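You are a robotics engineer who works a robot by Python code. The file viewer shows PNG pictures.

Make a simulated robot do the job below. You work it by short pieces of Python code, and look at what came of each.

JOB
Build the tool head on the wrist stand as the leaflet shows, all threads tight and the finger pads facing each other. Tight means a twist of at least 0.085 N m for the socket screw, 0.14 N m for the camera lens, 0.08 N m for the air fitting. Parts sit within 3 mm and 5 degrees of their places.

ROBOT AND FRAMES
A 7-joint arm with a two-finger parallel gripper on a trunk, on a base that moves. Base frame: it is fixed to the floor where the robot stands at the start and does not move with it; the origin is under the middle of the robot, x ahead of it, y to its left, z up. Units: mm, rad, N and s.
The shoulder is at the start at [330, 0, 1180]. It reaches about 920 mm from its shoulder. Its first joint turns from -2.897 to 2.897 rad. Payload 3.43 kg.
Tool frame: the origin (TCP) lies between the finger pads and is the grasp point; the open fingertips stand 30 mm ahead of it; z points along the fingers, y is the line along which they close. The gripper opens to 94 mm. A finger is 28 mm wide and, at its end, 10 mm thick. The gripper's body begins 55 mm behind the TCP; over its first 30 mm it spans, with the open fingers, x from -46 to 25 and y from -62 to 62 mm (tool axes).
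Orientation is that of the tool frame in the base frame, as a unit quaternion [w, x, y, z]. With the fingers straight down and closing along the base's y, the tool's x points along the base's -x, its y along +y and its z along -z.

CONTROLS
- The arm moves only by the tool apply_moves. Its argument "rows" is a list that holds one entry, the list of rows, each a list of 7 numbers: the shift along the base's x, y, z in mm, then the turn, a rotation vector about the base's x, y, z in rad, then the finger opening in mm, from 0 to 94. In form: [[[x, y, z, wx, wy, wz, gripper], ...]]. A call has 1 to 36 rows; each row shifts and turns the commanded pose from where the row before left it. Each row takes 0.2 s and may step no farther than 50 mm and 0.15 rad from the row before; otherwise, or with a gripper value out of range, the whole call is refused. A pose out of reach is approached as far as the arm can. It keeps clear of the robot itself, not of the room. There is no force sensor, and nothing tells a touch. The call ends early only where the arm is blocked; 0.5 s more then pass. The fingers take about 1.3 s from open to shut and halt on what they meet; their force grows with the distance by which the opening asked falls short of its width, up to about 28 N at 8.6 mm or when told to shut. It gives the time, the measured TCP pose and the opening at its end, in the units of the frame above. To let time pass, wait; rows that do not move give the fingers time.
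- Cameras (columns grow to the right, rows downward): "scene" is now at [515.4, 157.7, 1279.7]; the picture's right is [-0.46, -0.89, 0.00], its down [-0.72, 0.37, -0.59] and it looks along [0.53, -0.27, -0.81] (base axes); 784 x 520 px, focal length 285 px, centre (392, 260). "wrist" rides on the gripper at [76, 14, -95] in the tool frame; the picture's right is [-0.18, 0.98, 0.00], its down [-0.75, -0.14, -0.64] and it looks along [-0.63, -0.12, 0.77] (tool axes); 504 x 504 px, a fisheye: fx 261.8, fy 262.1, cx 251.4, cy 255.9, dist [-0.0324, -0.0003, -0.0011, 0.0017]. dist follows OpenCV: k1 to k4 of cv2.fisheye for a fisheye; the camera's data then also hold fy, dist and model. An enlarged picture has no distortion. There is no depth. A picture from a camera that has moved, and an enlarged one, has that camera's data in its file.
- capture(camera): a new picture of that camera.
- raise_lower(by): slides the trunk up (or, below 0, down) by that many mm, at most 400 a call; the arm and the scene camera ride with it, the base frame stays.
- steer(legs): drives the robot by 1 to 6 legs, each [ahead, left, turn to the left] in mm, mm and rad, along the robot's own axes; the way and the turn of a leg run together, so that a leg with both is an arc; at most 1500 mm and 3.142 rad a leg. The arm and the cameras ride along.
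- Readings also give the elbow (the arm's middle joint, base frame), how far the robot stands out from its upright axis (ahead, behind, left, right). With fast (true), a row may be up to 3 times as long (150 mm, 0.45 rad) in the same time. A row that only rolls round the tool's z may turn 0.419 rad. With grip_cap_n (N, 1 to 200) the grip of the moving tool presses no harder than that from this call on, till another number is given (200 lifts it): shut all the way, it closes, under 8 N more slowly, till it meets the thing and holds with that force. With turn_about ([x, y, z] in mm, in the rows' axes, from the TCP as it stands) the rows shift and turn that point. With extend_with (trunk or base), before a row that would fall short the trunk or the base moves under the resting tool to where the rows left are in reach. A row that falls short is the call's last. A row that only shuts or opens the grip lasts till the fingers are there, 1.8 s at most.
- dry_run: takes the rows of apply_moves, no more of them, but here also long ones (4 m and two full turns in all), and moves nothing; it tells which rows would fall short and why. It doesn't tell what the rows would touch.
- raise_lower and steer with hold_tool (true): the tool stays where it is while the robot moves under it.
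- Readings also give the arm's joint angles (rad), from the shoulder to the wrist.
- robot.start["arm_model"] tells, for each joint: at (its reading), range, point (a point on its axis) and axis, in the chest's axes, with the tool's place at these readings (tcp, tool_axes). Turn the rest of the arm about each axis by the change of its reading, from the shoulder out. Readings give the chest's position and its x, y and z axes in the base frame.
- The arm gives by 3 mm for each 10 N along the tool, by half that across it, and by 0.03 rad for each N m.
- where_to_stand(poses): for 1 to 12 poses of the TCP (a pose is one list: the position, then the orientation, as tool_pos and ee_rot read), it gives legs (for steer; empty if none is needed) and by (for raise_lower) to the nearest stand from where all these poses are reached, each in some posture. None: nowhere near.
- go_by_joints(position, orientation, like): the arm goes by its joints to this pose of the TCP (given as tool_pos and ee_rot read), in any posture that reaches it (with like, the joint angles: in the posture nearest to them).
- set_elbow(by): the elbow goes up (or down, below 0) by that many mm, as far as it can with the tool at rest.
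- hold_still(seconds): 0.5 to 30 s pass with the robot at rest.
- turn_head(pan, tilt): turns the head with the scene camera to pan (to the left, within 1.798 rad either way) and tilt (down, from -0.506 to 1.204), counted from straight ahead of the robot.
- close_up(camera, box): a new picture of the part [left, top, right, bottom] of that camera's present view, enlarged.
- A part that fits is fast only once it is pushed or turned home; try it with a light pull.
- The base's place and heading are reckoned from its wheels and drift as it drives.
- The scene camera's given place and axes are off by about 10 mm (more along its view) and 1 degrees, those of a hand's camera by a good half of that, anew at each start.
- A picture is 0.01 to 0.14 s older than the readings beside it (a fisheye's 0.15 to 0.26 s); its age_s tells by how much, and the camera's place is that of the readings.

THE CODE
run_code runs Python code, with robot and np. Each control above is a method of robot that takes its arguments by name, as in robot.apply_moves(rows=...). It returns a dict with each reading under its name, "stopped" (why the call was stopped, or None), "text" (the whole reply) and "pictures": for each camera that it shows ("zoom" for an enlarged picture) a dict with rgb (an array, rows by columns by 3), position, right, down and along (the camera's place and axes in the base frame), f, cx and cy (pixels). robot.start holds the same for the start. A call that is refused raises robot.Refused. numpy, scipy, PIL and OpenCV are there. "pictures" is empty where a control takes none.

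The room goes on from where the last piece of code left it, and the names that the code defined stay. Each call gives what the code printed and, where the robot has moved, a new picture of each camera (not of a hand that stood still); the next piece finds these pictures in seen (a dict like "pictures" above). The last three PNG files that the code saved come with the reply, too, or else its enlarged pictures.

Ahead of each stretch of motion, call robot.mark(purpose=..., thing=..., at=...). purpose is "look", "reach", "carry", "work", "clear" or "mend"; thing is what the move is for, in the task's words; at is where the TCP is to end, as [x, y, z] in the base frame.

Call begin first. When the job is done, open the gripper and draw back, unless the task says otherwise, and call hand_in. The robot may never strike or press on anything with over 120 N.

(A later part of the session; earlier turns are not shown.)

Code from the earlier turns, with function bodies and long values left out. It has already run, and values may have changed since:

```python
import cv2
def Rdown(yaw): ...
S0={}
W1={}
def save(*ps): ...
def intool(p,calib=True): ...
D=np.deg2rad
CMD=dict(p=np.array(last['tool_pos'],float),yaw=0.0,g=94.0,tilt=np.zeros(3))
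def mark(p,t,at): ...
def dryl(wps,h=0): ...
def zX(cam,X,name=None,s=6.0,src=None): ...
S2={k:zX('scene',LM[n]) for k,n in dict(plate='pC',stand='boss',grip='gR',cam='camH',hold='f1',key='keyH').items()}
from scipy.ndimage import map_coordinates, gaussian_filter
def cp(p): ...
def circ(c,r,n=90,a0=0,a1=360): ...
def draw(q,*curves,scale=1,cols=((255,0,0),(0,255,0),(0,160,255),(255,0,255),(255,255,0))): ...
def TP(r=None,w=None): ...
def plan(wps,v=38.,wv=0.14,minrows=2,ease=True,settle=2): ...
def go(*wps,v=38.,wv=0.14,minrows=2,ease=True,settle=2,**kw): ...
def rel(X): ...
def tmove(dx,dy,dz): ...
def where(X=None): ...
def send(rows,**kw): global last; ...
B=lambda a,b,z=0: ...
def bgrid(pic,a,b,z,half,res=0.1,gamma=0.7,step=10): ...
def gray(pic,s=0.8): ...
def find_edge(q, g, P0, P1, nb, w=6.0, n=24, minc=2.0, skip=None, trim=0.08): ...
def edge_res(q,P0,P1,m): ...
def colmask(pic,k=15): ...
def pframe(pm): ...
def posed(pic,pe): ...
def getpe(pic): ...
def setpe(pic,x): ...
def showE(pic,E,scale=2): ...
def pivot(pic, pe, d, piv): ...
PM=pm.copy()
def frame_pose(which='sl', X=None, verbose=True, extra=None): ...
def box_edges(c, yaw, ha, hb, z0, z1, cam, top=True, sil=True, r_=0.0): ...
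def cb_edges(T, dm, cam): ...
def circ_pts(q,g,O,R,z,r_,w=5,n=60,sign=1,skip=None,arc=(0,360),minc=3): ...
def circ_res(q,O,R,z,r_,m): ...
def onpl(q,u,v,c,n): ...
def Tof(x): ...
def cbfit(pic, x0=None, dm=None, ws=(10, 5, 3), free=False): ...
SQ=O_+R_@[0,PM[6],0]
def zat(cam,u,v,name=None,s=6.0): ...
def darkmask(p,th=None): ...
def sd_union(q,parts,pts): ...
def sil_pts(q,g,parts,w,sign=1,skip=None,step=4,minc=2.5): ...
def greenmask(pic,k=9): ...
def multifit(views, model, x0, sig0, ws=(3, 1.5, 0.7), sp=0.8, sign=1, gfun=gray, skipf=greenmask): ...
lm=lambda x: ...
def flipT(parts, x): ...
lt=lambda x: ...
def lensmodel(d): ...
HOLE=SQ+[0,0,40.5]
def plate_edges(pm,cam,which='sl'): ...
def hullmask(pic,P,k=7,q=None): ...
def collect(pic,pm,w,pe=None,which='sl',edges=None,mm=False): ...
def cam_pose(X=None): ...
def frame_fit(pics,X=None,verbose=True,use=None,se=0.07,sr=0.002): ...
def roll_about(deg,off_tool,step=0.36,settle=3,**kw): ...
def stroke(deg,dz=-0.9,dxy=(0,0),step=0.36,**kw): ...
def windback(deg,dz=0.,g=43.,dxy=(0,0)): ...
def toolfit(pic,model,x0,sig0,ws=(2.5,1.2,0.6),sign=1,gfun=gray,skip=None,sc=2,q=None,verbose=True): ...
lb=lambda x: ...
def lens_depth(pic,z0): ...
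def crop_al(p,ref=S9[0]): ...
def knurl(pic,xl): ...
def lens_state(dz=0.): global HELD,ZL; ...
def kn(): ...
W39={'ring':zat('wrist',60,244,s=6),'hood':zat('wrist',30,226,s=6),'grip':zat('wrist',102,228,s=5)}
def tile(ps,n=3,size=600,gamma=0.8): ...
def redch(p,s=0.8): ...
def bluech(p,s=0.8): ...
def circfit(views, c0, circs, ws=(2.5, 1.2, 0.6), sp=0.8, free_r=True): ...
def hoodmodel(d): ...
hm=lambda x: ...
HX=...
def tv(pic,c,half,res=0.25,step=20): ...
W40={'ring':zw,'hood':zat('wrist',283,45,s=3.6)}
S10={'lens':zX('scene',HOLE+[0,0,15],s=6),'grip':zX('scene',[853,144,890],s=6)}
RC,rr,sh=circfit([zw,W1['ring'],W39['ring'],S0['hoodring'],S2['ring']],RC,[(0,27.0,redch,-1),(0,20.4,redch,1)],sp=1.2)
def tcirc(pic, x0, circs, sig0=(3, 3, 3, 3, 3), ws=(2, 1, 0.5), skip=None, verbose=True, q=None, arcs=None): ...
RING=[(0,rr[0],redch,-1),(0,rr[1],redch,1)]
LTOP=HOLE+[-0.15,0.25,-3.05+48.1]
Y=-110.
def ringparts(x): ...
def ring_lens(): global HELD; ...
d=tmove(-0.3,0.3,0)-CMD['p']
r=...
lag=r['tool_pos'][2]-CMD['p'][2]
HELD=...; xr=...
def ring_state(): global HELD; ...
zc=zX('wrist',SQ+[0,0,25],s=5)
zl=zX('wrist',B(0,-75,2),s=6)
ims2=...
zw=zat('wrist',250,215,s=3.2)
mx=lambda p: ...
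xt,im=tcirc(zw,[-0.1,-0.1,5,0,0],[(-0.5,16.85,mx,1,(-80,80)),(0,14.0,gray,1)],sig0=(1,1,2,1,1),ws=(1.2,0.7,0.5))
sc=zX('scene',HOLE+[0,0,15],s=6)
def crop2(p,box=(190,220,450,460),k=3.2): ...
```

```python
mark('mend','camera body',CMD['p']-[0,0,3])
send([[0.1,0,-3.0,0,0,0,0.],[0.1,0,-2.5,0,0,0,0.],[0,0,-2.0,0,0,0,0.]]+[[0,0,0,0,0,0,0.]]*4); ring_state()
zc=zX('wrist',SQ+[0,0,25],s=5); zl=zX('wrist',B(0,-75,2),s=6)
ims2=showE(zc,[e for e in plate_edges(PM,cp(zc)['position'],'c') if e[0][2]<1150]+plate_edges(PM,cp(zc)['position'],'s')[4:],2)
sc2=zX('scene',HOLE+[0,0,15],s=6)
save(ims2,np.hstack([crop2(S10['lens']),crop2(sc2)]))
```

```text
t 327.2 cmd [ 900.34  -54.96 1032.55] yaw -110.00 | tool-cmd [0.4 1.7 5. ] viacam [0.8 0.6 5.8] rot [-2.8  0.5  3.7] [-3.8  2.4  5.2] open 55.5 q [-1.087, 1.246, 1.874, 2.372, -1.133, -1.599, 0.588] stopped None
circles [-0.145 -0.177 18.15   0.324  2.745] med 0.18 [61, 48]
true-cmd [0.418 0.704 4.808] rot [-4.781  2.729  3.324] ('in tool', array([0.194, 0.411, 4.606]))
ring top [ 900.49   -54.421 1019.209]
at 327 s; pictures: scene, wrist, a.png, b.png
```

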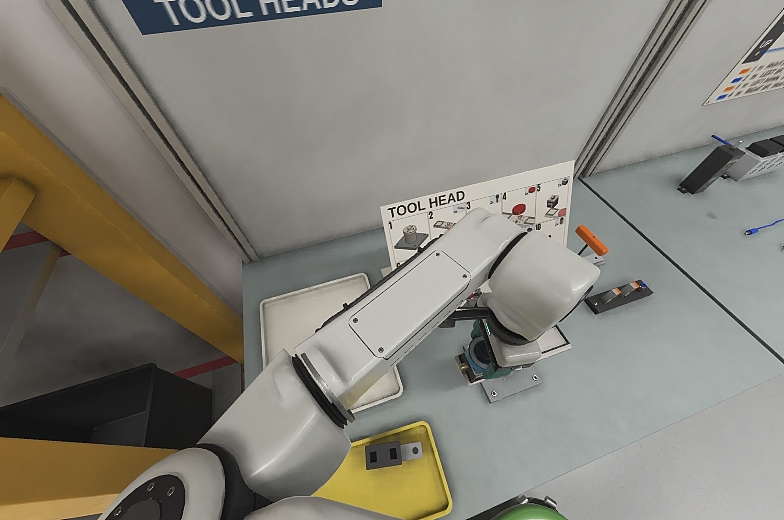

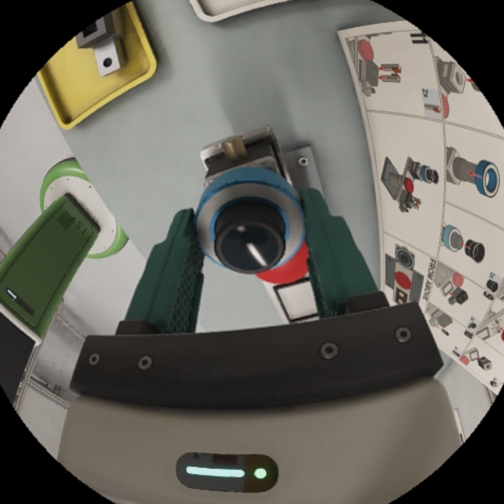

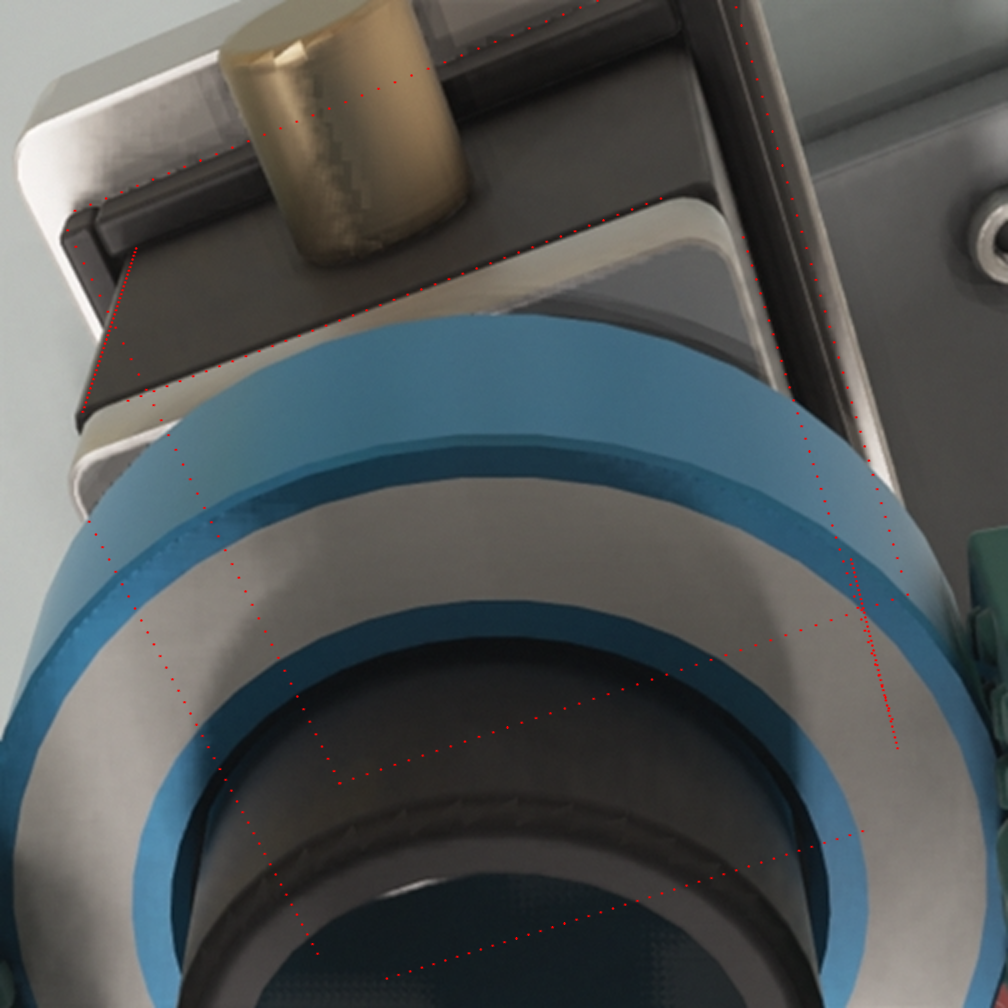

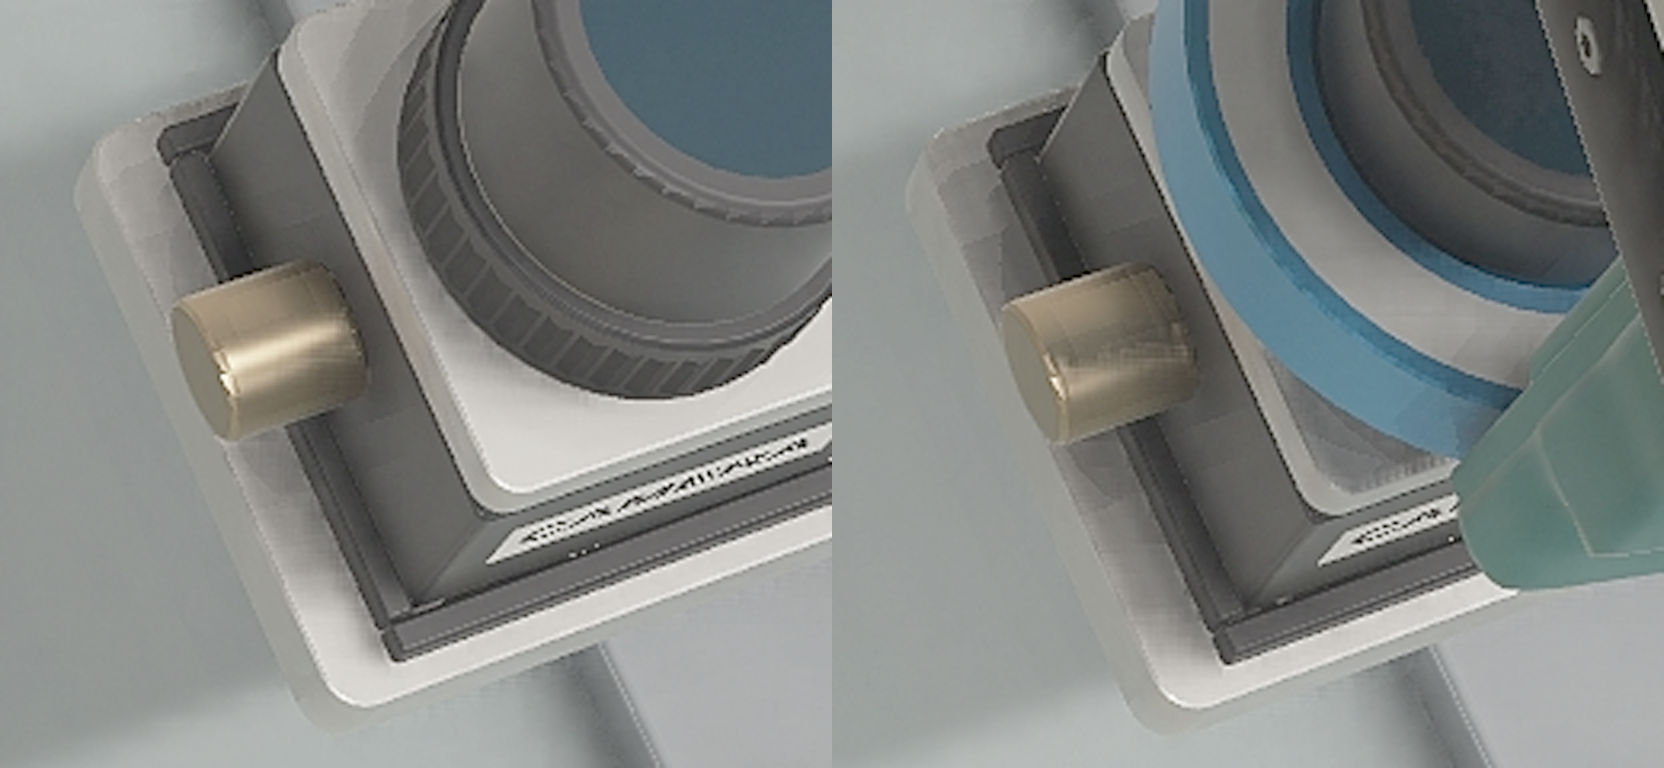

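```python
HX,im,_=multifit([W40['hood'],W40['hood2'],W1['hood'],W39['hood'],S2['ring']],hm,HX,np.r_[3,3,1,3,1,2],skipf=None,ws=(1.8,0.8,0.6),sp=1.2)
print(dryl([(900,-54,1075,Y),(897,331,935,Y),(897,331,911,Y)]))
mark('clear','ring light',[900,-54,1075])
send([[0,0,4.3,0,0,0,0.],[0,0,0,0,0,0,68.]]); HELD=[]
mark('reach','lens hood',[897,330.8,911.5])
go((900.3,-54,1066,Y,68),(898,-5,1080,Y,68),(895,250,1000,Y,62),(896.3,326,950,Y,62),(896.2,330.5,932,Y,62),settle=4)
zw=zX('wrist',[897,331,880],s=2.8)
save(im,draw(cp(zw),*hm(HX),scale=2),zX('scene',HOLE+[0,0,15],s=6))
```

```text
[897.02  330.848  19.947   9.404  24.334  26.907] med 0.12 [126, 201, 111, 66, 122]
[[-1.0, -0.6, 4.4], [-0.1, 1.1, 1.0], [-0.0, 0.1, -0.1], [0.5, 0.1, 0.4], [0.0, -0.3, -0.1]]
(3, 'every row is in reach')
t 328.1 cmd [ 900.34  -54.96 1036.85] yaw -110.00 | tool-cmd [1.  2.8 1.1] viacam [1.6 2.6 0.5] rot [ 3.9 -2.1  6.4] [0.4 0.8 4. ] open 68.4 q [-1.086, 1.248, 1.876, 2.37, -1.129, -1.602, 0.586] stopped None
t 332.0 cmd [896.2 330.5 932. ] yaw -110.00 | tool-cmd [-0.7 -0.9  0.1] viacam [ 0.3 -0.3  1. ] rot [0.  0.  3.7] [-3.6 -1.3  4. ] open 61.8 q [-1.829, 1.351, 2.028, 1.642, -1.297, -1.143, 1.991] stopped None
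at 332 s; pictures: scene, wrist, a.png, b.png, c.png
```

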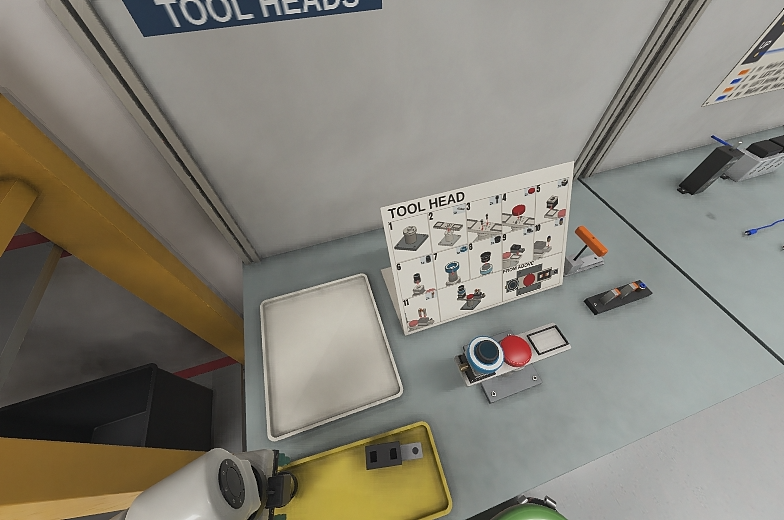

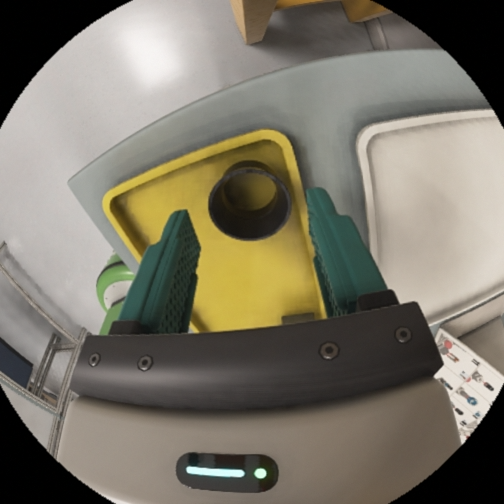

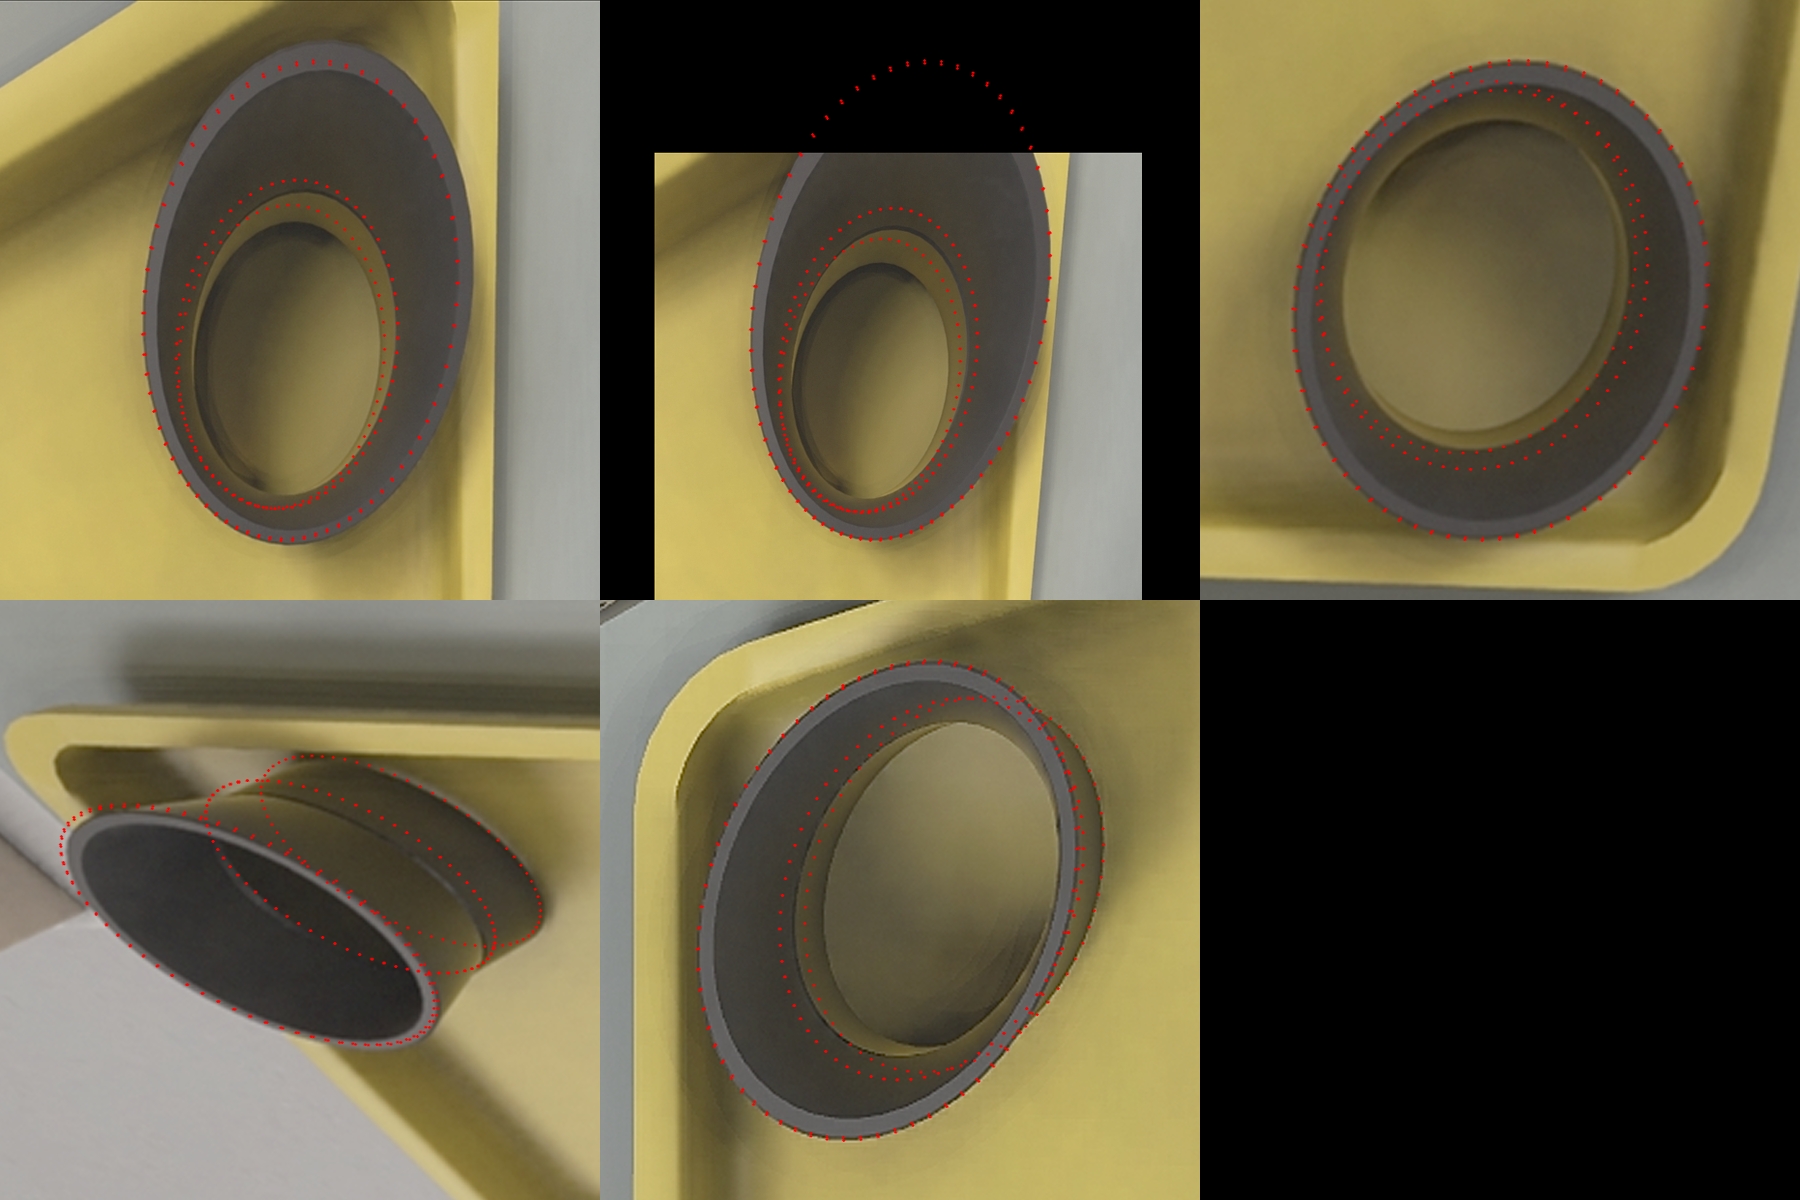

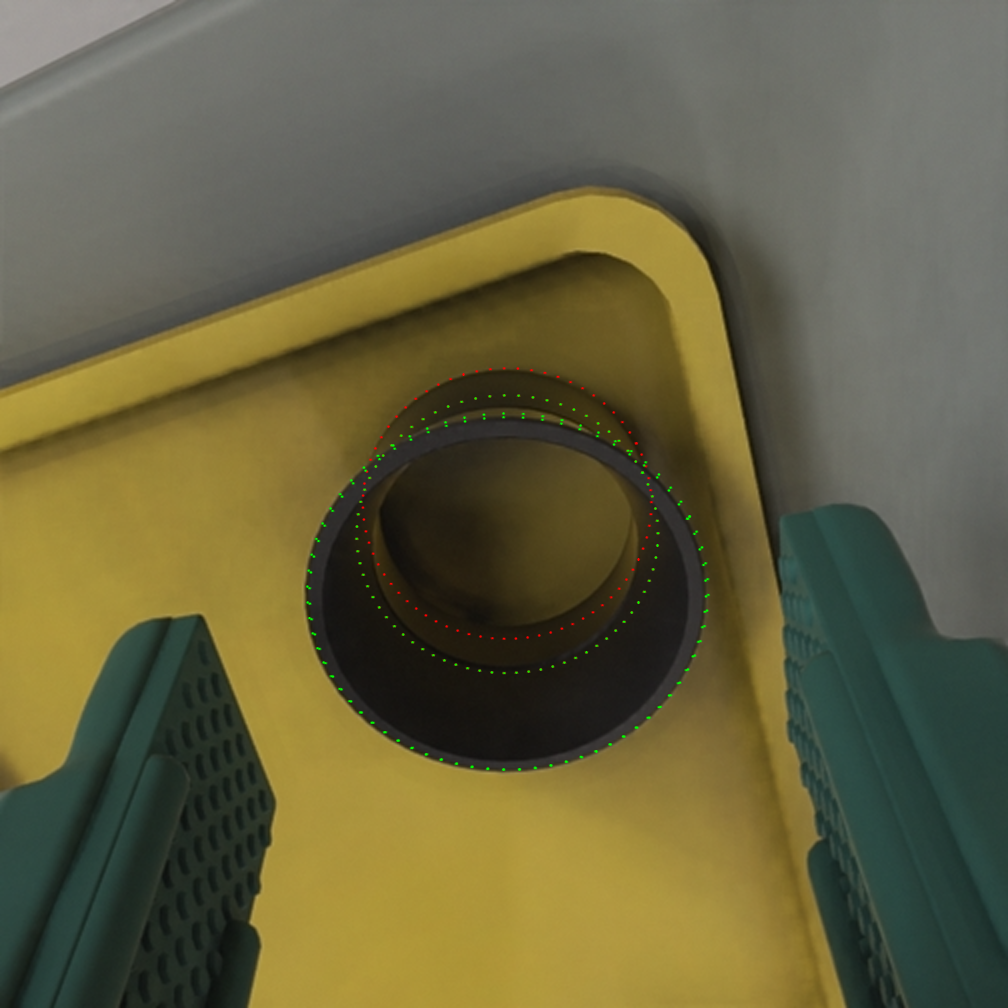

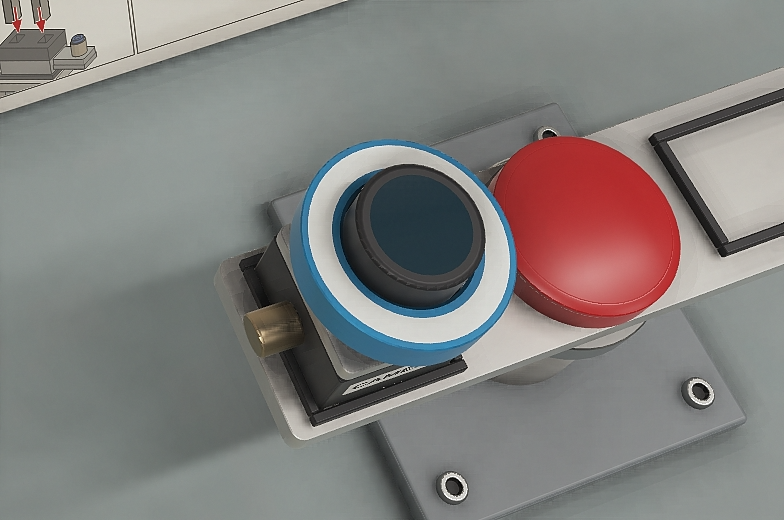

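```python
W41={'hood':zw}; S11b={'ring':zX('scene',HOLE+[0,0,15],s=6)}
def bl(p,s=0.8): return gaussian_filter(np.sqrt(p['rgb'][...,2].astype(float)/255)*255,s)
HC,hr,sh=circfit([zw,W40['hood'],W40['hood2'],W1['hood'],S2['ring'],S0['hoodring']],[897,330.8,891.4],[(0,22.4,bl,1)],ws=(1.0,0.6,0.5),sp=1.2)
ht=lambda x: flipT(hoodmodel([20,13.5,24.35,26.7]),x)
xh,im=toolfit(zw,ht,np.r_[rel([897,330.8,864.7]),0,0],[2,2,2,3,3],ws=(1.2,0.7,0.5)); print(rel(HC-sh[0]))
xc,im2=tcirc(zw,np.r_[rel(HC-sh[0]),0,0],[(0,hr[0],bl,1)],ws=(1,0.5))
save(im,im2)
```

```text
[896.914 330.888 892.134  22.162] med 0.11 [[0.2, -0.1, 0.0], [-1.3, 0.1, -0.5], [-0.1, 1.1, 1.3], [-0.1, 0.2, 0.5], [0.0, -0.1, -0.1], [0.1, -0.2, -0.0]]
fit [ 0.826 -0.055 67.896  0.097  1.102] med 0.12 146
[ 0.888 -0.069 40.859]
circles [ 0.852 -0.085 40.944  1.074 -0.25 ] med 0.11 [72]
at 332 s; pictures: a.png, b.png
```

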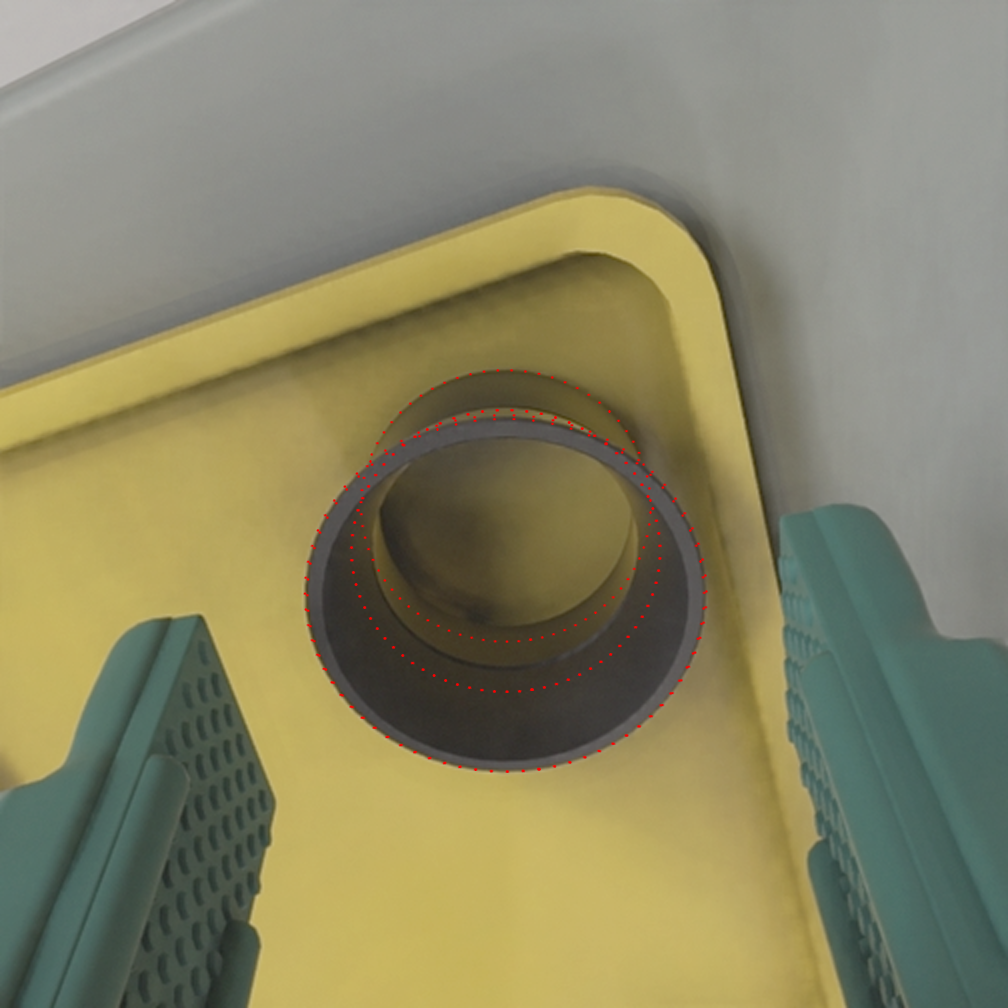

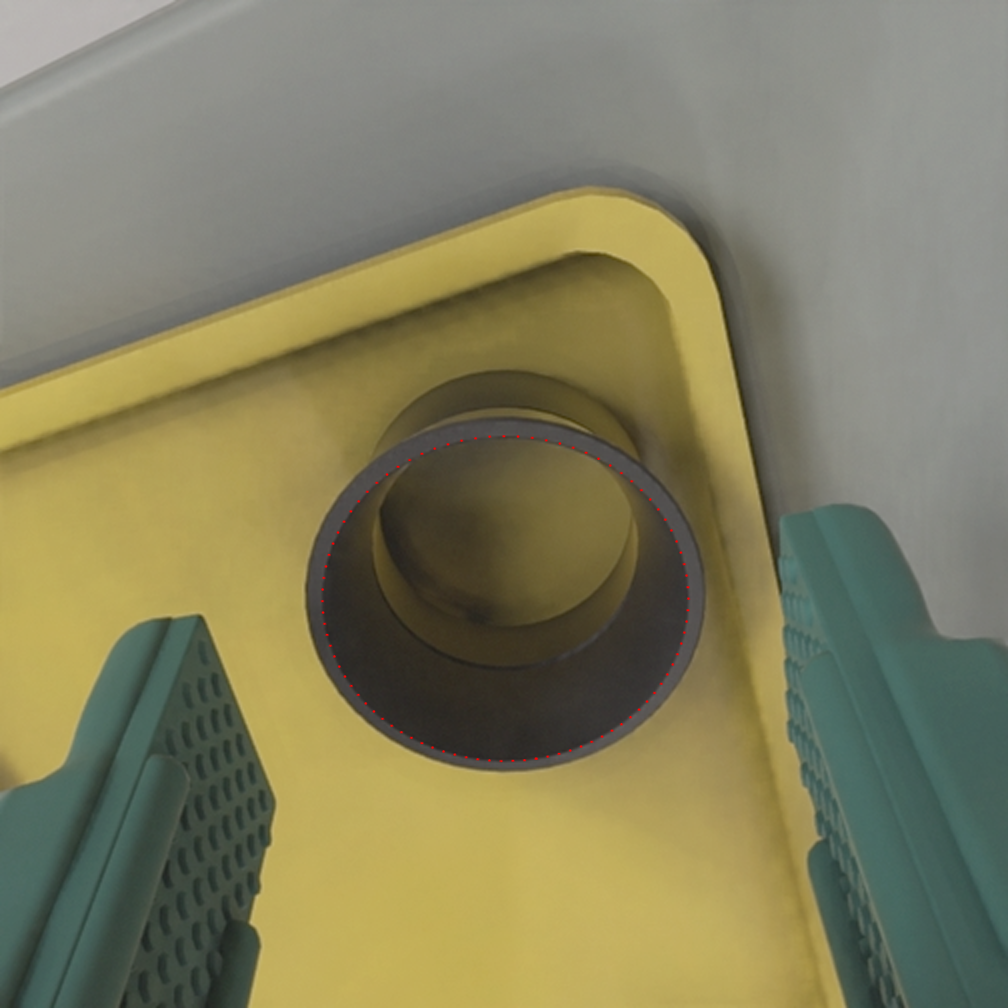

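```python
T=tmove(0.5,0,21.5)
send(plan([(*T,Y,58)],v=9,settle=1)+[[0,0,0,0,0,0,0.]]*4)
ht=lambda x: flipT(hoodmodel([20,13.5,24.35,27.0]),x)
def hood_state():
    zw=zat('wrist',250,215,s=3.0)
    xh,im=toolfit(zw,ht,[0.3,0,46.4,0,0],[2,2,2,20,20],ws=(1.5,0.7,0.5))
    xc,im2=tcirc(zw,[0.3,0,19.4,0,0],[(0,hr[0],bl,1)],sig0=(2,2,2,20,20),ws=(1.5,0.8,0.5)); return xh,xc,im,im2
xh,xc,im,im2=hood_state(); save(im)
```

```text
t 334.8 cmd [896.37 330.97 910.5 ] yaw -110.00 | tool-cmd [ 0.6 -0.5 -0.7] viacam [ 2.1  0.7 -0.5] rot [-2.8  0.5  0.9] [-4.5  0.3  3.9] open 47.1 q [-1.815, 1.312, 2.044, 1.593, -1.274, -1.121, 2.009] stopped None
fit [-1.001 -0.232 45.649  0.56   5.566] med 0.08 126
circles [  1.542   0.637  16.49   38.113 -40.127] med 0.16 [49]
at 335 s; pictures: scene, wrist, a.png
```

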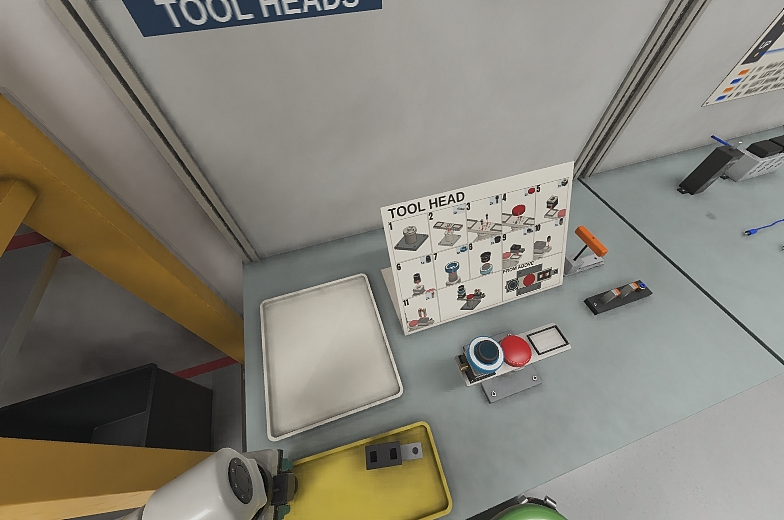

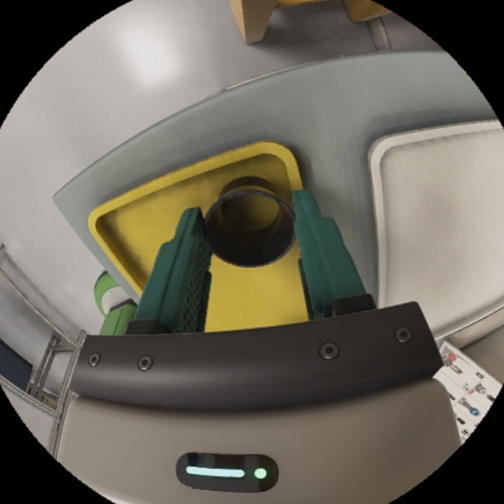

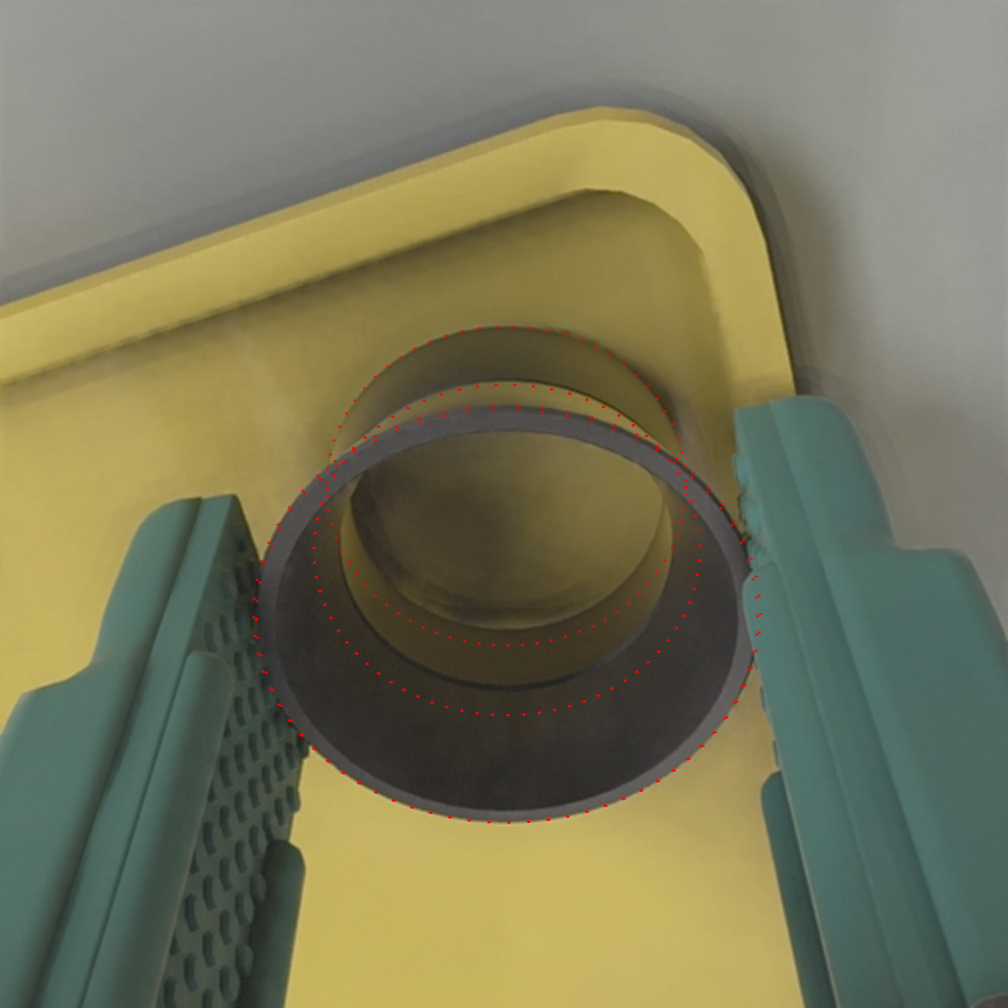

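```python
LTOP=np.array([900.7,-54.4,1032.6])
T=LTOP+[0,0,5]-Rdown(D(Y))@[-1.0,-0.2,45.65]-[0.7,0.7,0.0]; print(T)
mark('carry','lens hood',[T[0],T[1],1066])
go((896,326,955,Y,0),(897,200,1045,Y,0),(900,-20,1103,Y,0),(T[0],T[1],1094,Y,0),(*T,Y,0),settle=7)
def hood_state(x0=(-1.0,-0.2,45.65,0,5)):
    zw=zat('wrist',250,208,s=3.2)
    xc,im2=tcirc(zw,[x0[0]-0.1,x0[1],x0[2]-27,x0[3],x0[4]],[(0,hr[0],bl,1),(-0.1,24.35,gray,0)],sig0=(1,1,1,10,10),ws=(0.7,0.5)); return zw,xc,im2
zw,xc,im2=hood_state()
save(im2,zX('scene',HOLE+[0,0,45],s=6))
```

```text
[ 900.53   -54.229 1083.25 ]
t 339.3 cmd [ 900.53  -54.23 1083.25] yaw -110.00 | tool-cmd [1.3 0.2 1.5] viacam [ 1.8 -1.2  1.5] rot [-2.8  0.5  3.7] [-2.1  0.9  4.2] open 47.1 q [-1.047, 1.337, 1.758, 2.419, -1.279, -1.623, 0.531] stopped None
circles [-1.004 -0.172 18.306  1.849  4.101] med 0.25 [65, 56]
at 339 s; pictures: scene, wrist, a.png, b.png
```

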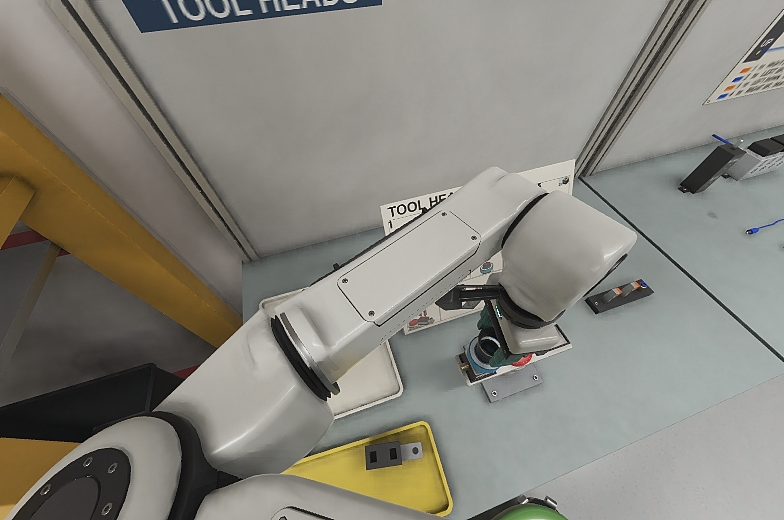

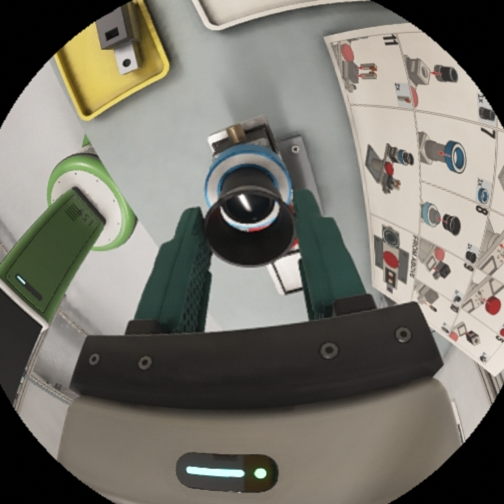

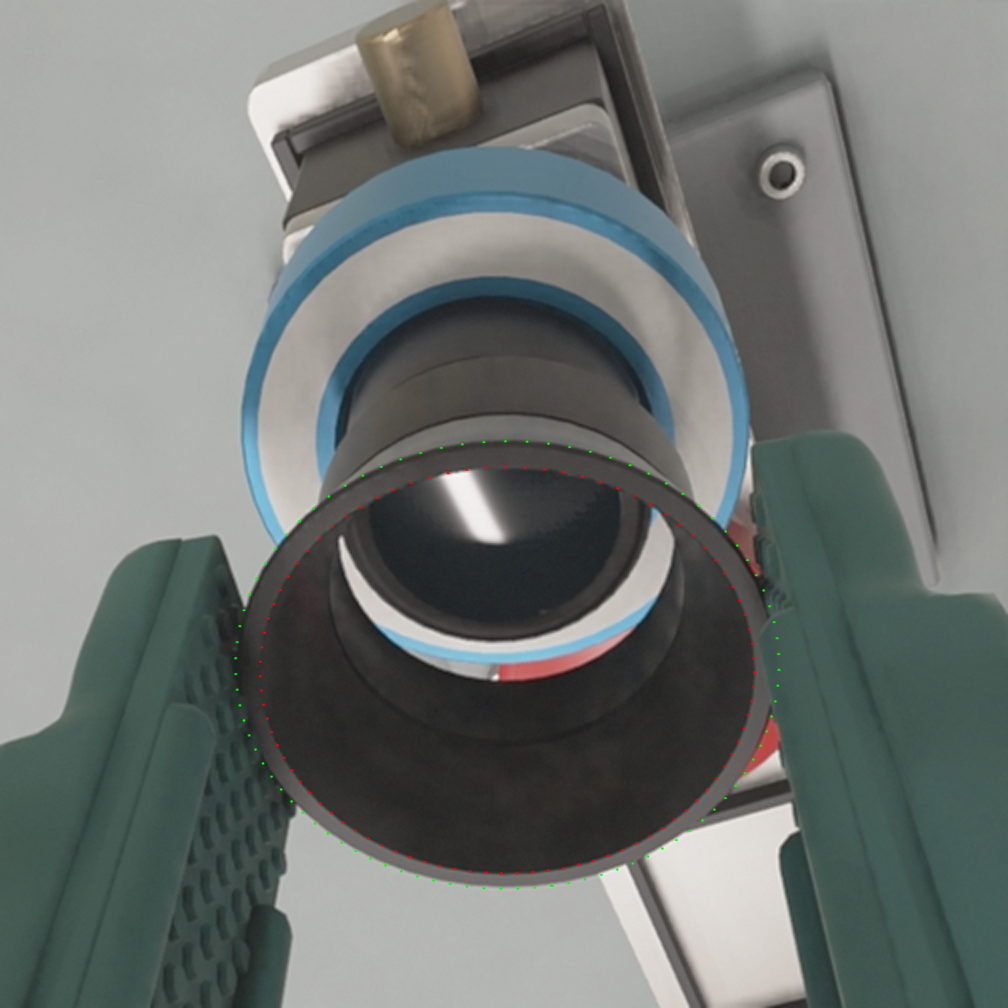

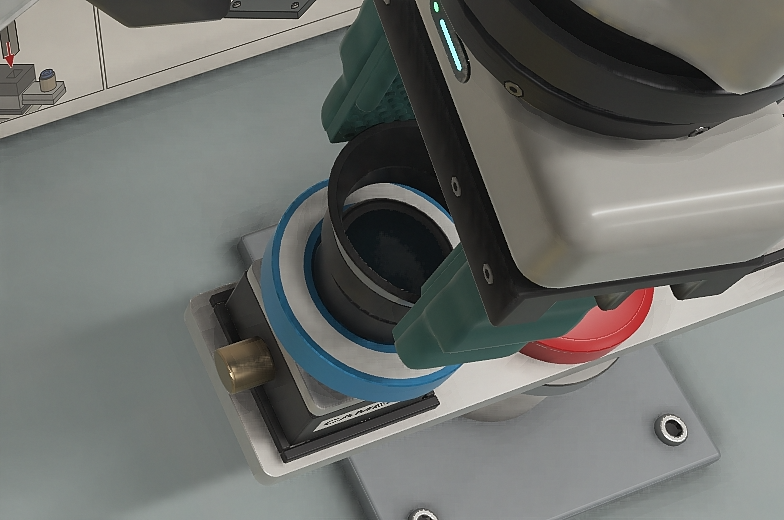

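```python
def hood_lens(zg=None):
    zw,xc,im2=hood_state(); hb=np.r_[xc[0]+27*xc[4]/1000,xc[1]-27*xc[3]/1000,xc[2]+27.2]
    HP=ht(np.r_[hb,xc[3:]]); out=hullmask(zw,HP,9); a=hullmask(zw,[circ([0,0,0],21.6)+xc[:3]],1); b=hullmask(zw,[circ([0,0,0],16.8)+hb],1); c=hullmask(zw,[circ([0,0,0],16.8)+hb-[0,0,12]],1)
    sk=(out&~(a&b&c))|greenmask(zw,11)
    g0=rel(LTOP-[0,0,13.4]); 
    xr,im=tcirc(zw,np.r_[g0,0,0],[(0,rr[0],redch,-1,(100,260)),(0,rr[1],redch,1,(110,250))],sig0=(3,3,2,2,2),ws=(2.5,1.2,0.5),skip=sk)
    xt,im3=tcirc(zw,np.r_[xr[:3]-[0,0,13.4],0,0],[(-0.6,16.9,gray,1,(-85,85))],sig0=(1,1,0.3,1,1),ws=(0.8,0.5),skip=sk)
    xb,im4=tcirc(zw,np.r_[hb,0,0],[(0,17.3,gray,-1,(-75,75)),(0,20,gray,0,(120,240))],sig0=(1,1,0.3,1,1),ws=(0.7,0.4),skip=greenmask(zw))
    print('hood bottom',hb,xb[:3],'ring',xr[:3],'lens top',xt[:3],'lens-hood',xt[:3]-xb[:3])
    qt=intool(zw); return draw(qt,circ(xr[:3],rr[0]),circ(xt[:3]+[0,0,.6],16.9),circ(xb[:3],17.3),circ(xb[:3],20),scale=2)
save(hood_lens())
```

```text
circles [-1.01  -0.175 18.314  1.68   3.976] med 0.23 [65, 56]
circles [-0.53  -1.449 64.658  0.008  0.093] med 0.06 [72, 72]
circles [-0.482 -1.463 51.28   0.008 -0.009] med 0.05 [69]
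circles [-0.967 -0.162 45.065  0.118 -0.282] med 0.25 [72, 56]
hood bottom [-0.902 -0.221 45.514] [-0.967 -0.162 45.065] ring [-0.53  -1.449 64.658] lens top [-0.482 -1.463 51.28 ] lens-hood [ 0.484 -1.301  6.215]
at 339 s; pictures: a.png
```

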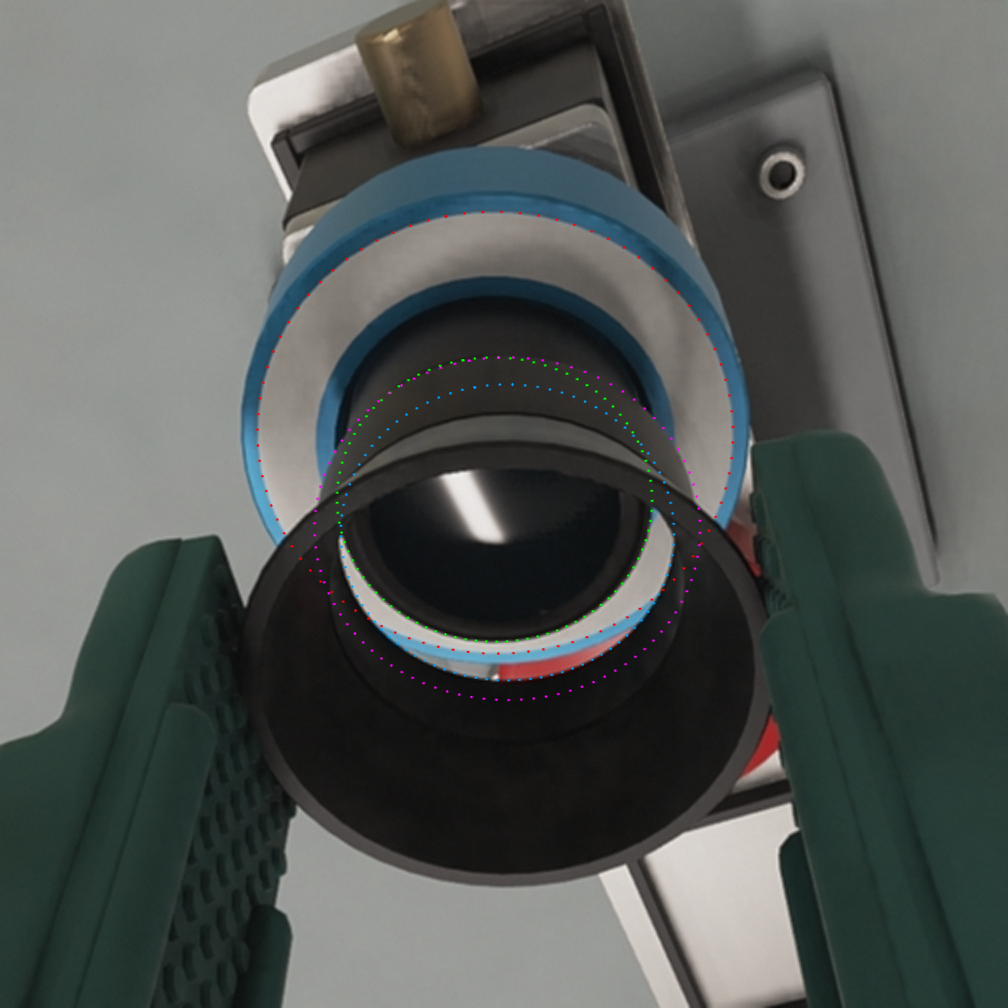

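```python
go((*tmove(0.15,-0.45,4.2),Y,0),v=3,settle=4)
save(hood_lens())
```

```text
t 340.6 cmd [ 900.16  -53.93 1079.05] yaw -110.00 | tool-cmd [0.7 0.9 1.5] viacam [1.7 1.2 3. ] rot [-2.8  0.5  3.7] [-1.9  0.9  3.9] open 47.1 q [-1.052, 1.332, 1.77, 2.417, -1.267, -1.62, 0.534] stopped None
circles [-1.031 -0.184 18.348  1.652  3.648] med 0.26 [66, 56]
circles [-0.983 -0.81  60.444  0.08   0.103] med 0.06 [72, 72]
circles [-0.989 -0.805 47.085 -0.004 -0.012] med 0.05 [71]
circles [-0.86  -0.113 44.961  0.077 -0.384] med 0.35 [72, 64]
hood bottom [-0.933 -0.228 45.548] [-0.86  -0.113 44.961] ring [-0.983 -0.81  60.444] lens top [-0.989 -0.805 47.085] lens-hood [-0.128 -0.692  2.125]
at 341 s; pictures: scene, wrist, a.png
```

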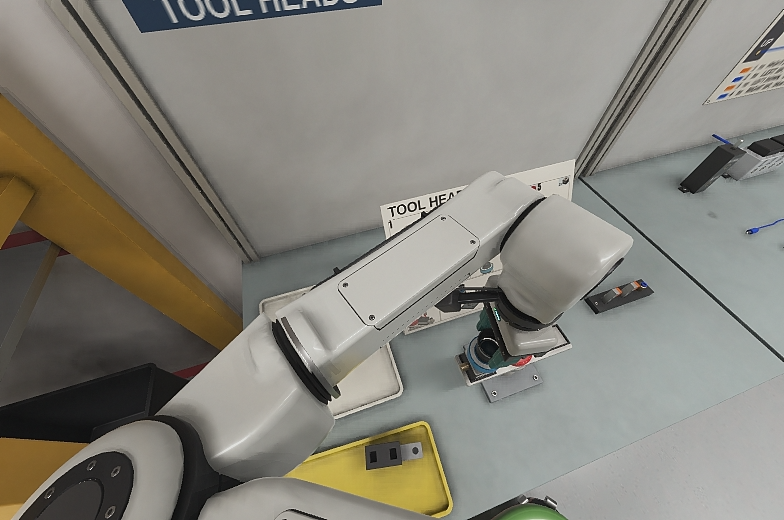

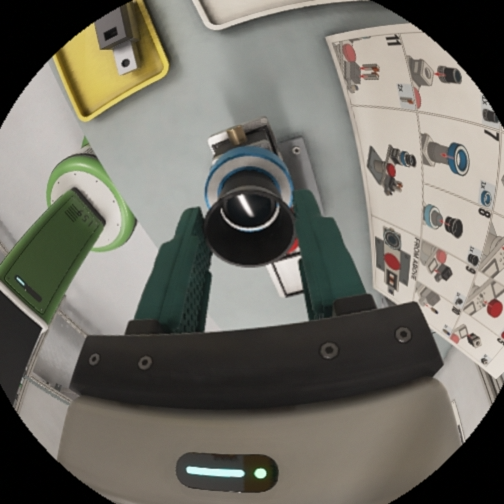

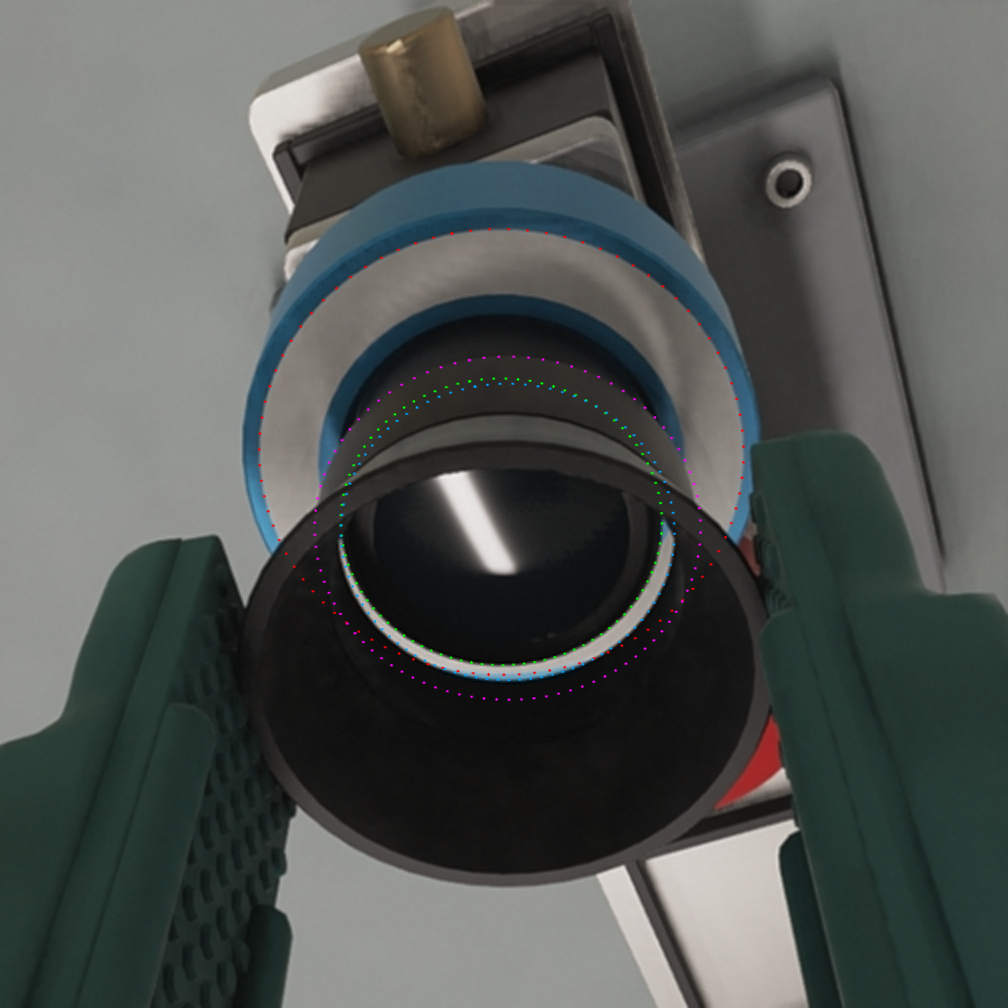

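```python
mark('work','lens hood',tmove(0,0,14))
d=tmove(-0.1,-0.55,0)-CMD['p']
send([[float(d[0]),float(d[1]),-0.8,0,0,0,0.],[0,0,-1.0,0,0,0,0.],[0,0,-1.6,0,0,0,0.],[0,0,-2.2,0,0,0,0.],[0,0,-2.4,0,0,0,0.]]+[[0,0,0,0,0,0,0.]]*3)
def hood_ring():
    zw,xc,im2=hood_state(); hb=np.r_[xc[0],xc[1],xc[2]+27.0]; sk=hullmask(zw,ht(np.r_[hb,xc[3:]]),9)|greenmask(zw,11)
    xr,im=tcirc(zw,np.r_[hb[:2],rel(LTOP-[0,0,13.4])[2],0,0],[(0,rr[0],redch,-1,(100,260))],sig0=(0.5,0.5,3,2,2),ws=(2.5,1.2,0.5),skip=sk)
    print('gap hood bottom to ring top %.2f'%(xr[2]-hb[2]),'cmd z',CMD['p'][2],'true z',1019.2+xr[2]); return im
save(hood_ring(),zX('scene',HOLE+[0,0,45],s=6))
```

```text
t 342.3 cmd [ 899.61  -53.84 1071.05] yaw -110.00 | tool-cmd [ 0.9 -0.2 -0.8] viacam [ 2.4  0.6 -0.5] rot [-2.8  0.5  3.7] [-4.2 -0.1  3.2] open 47.1 q [-1.059, 1.321, 1.796, 2.412, -1.237, -1.609, 0.541] stopped None
circles [-1.033 -0.184 18.359  1.951  3.702] med 0.26 [66, 58]
circles [-1.012  0.18  51.002  0.034  0.024] med 0.07 [72]
gap hood bottom to ring top 5.64 cmd z 1071.05 true z 1070.2022543471369
at 342 s; pictures: scene, wrist, a.png, b.png
```

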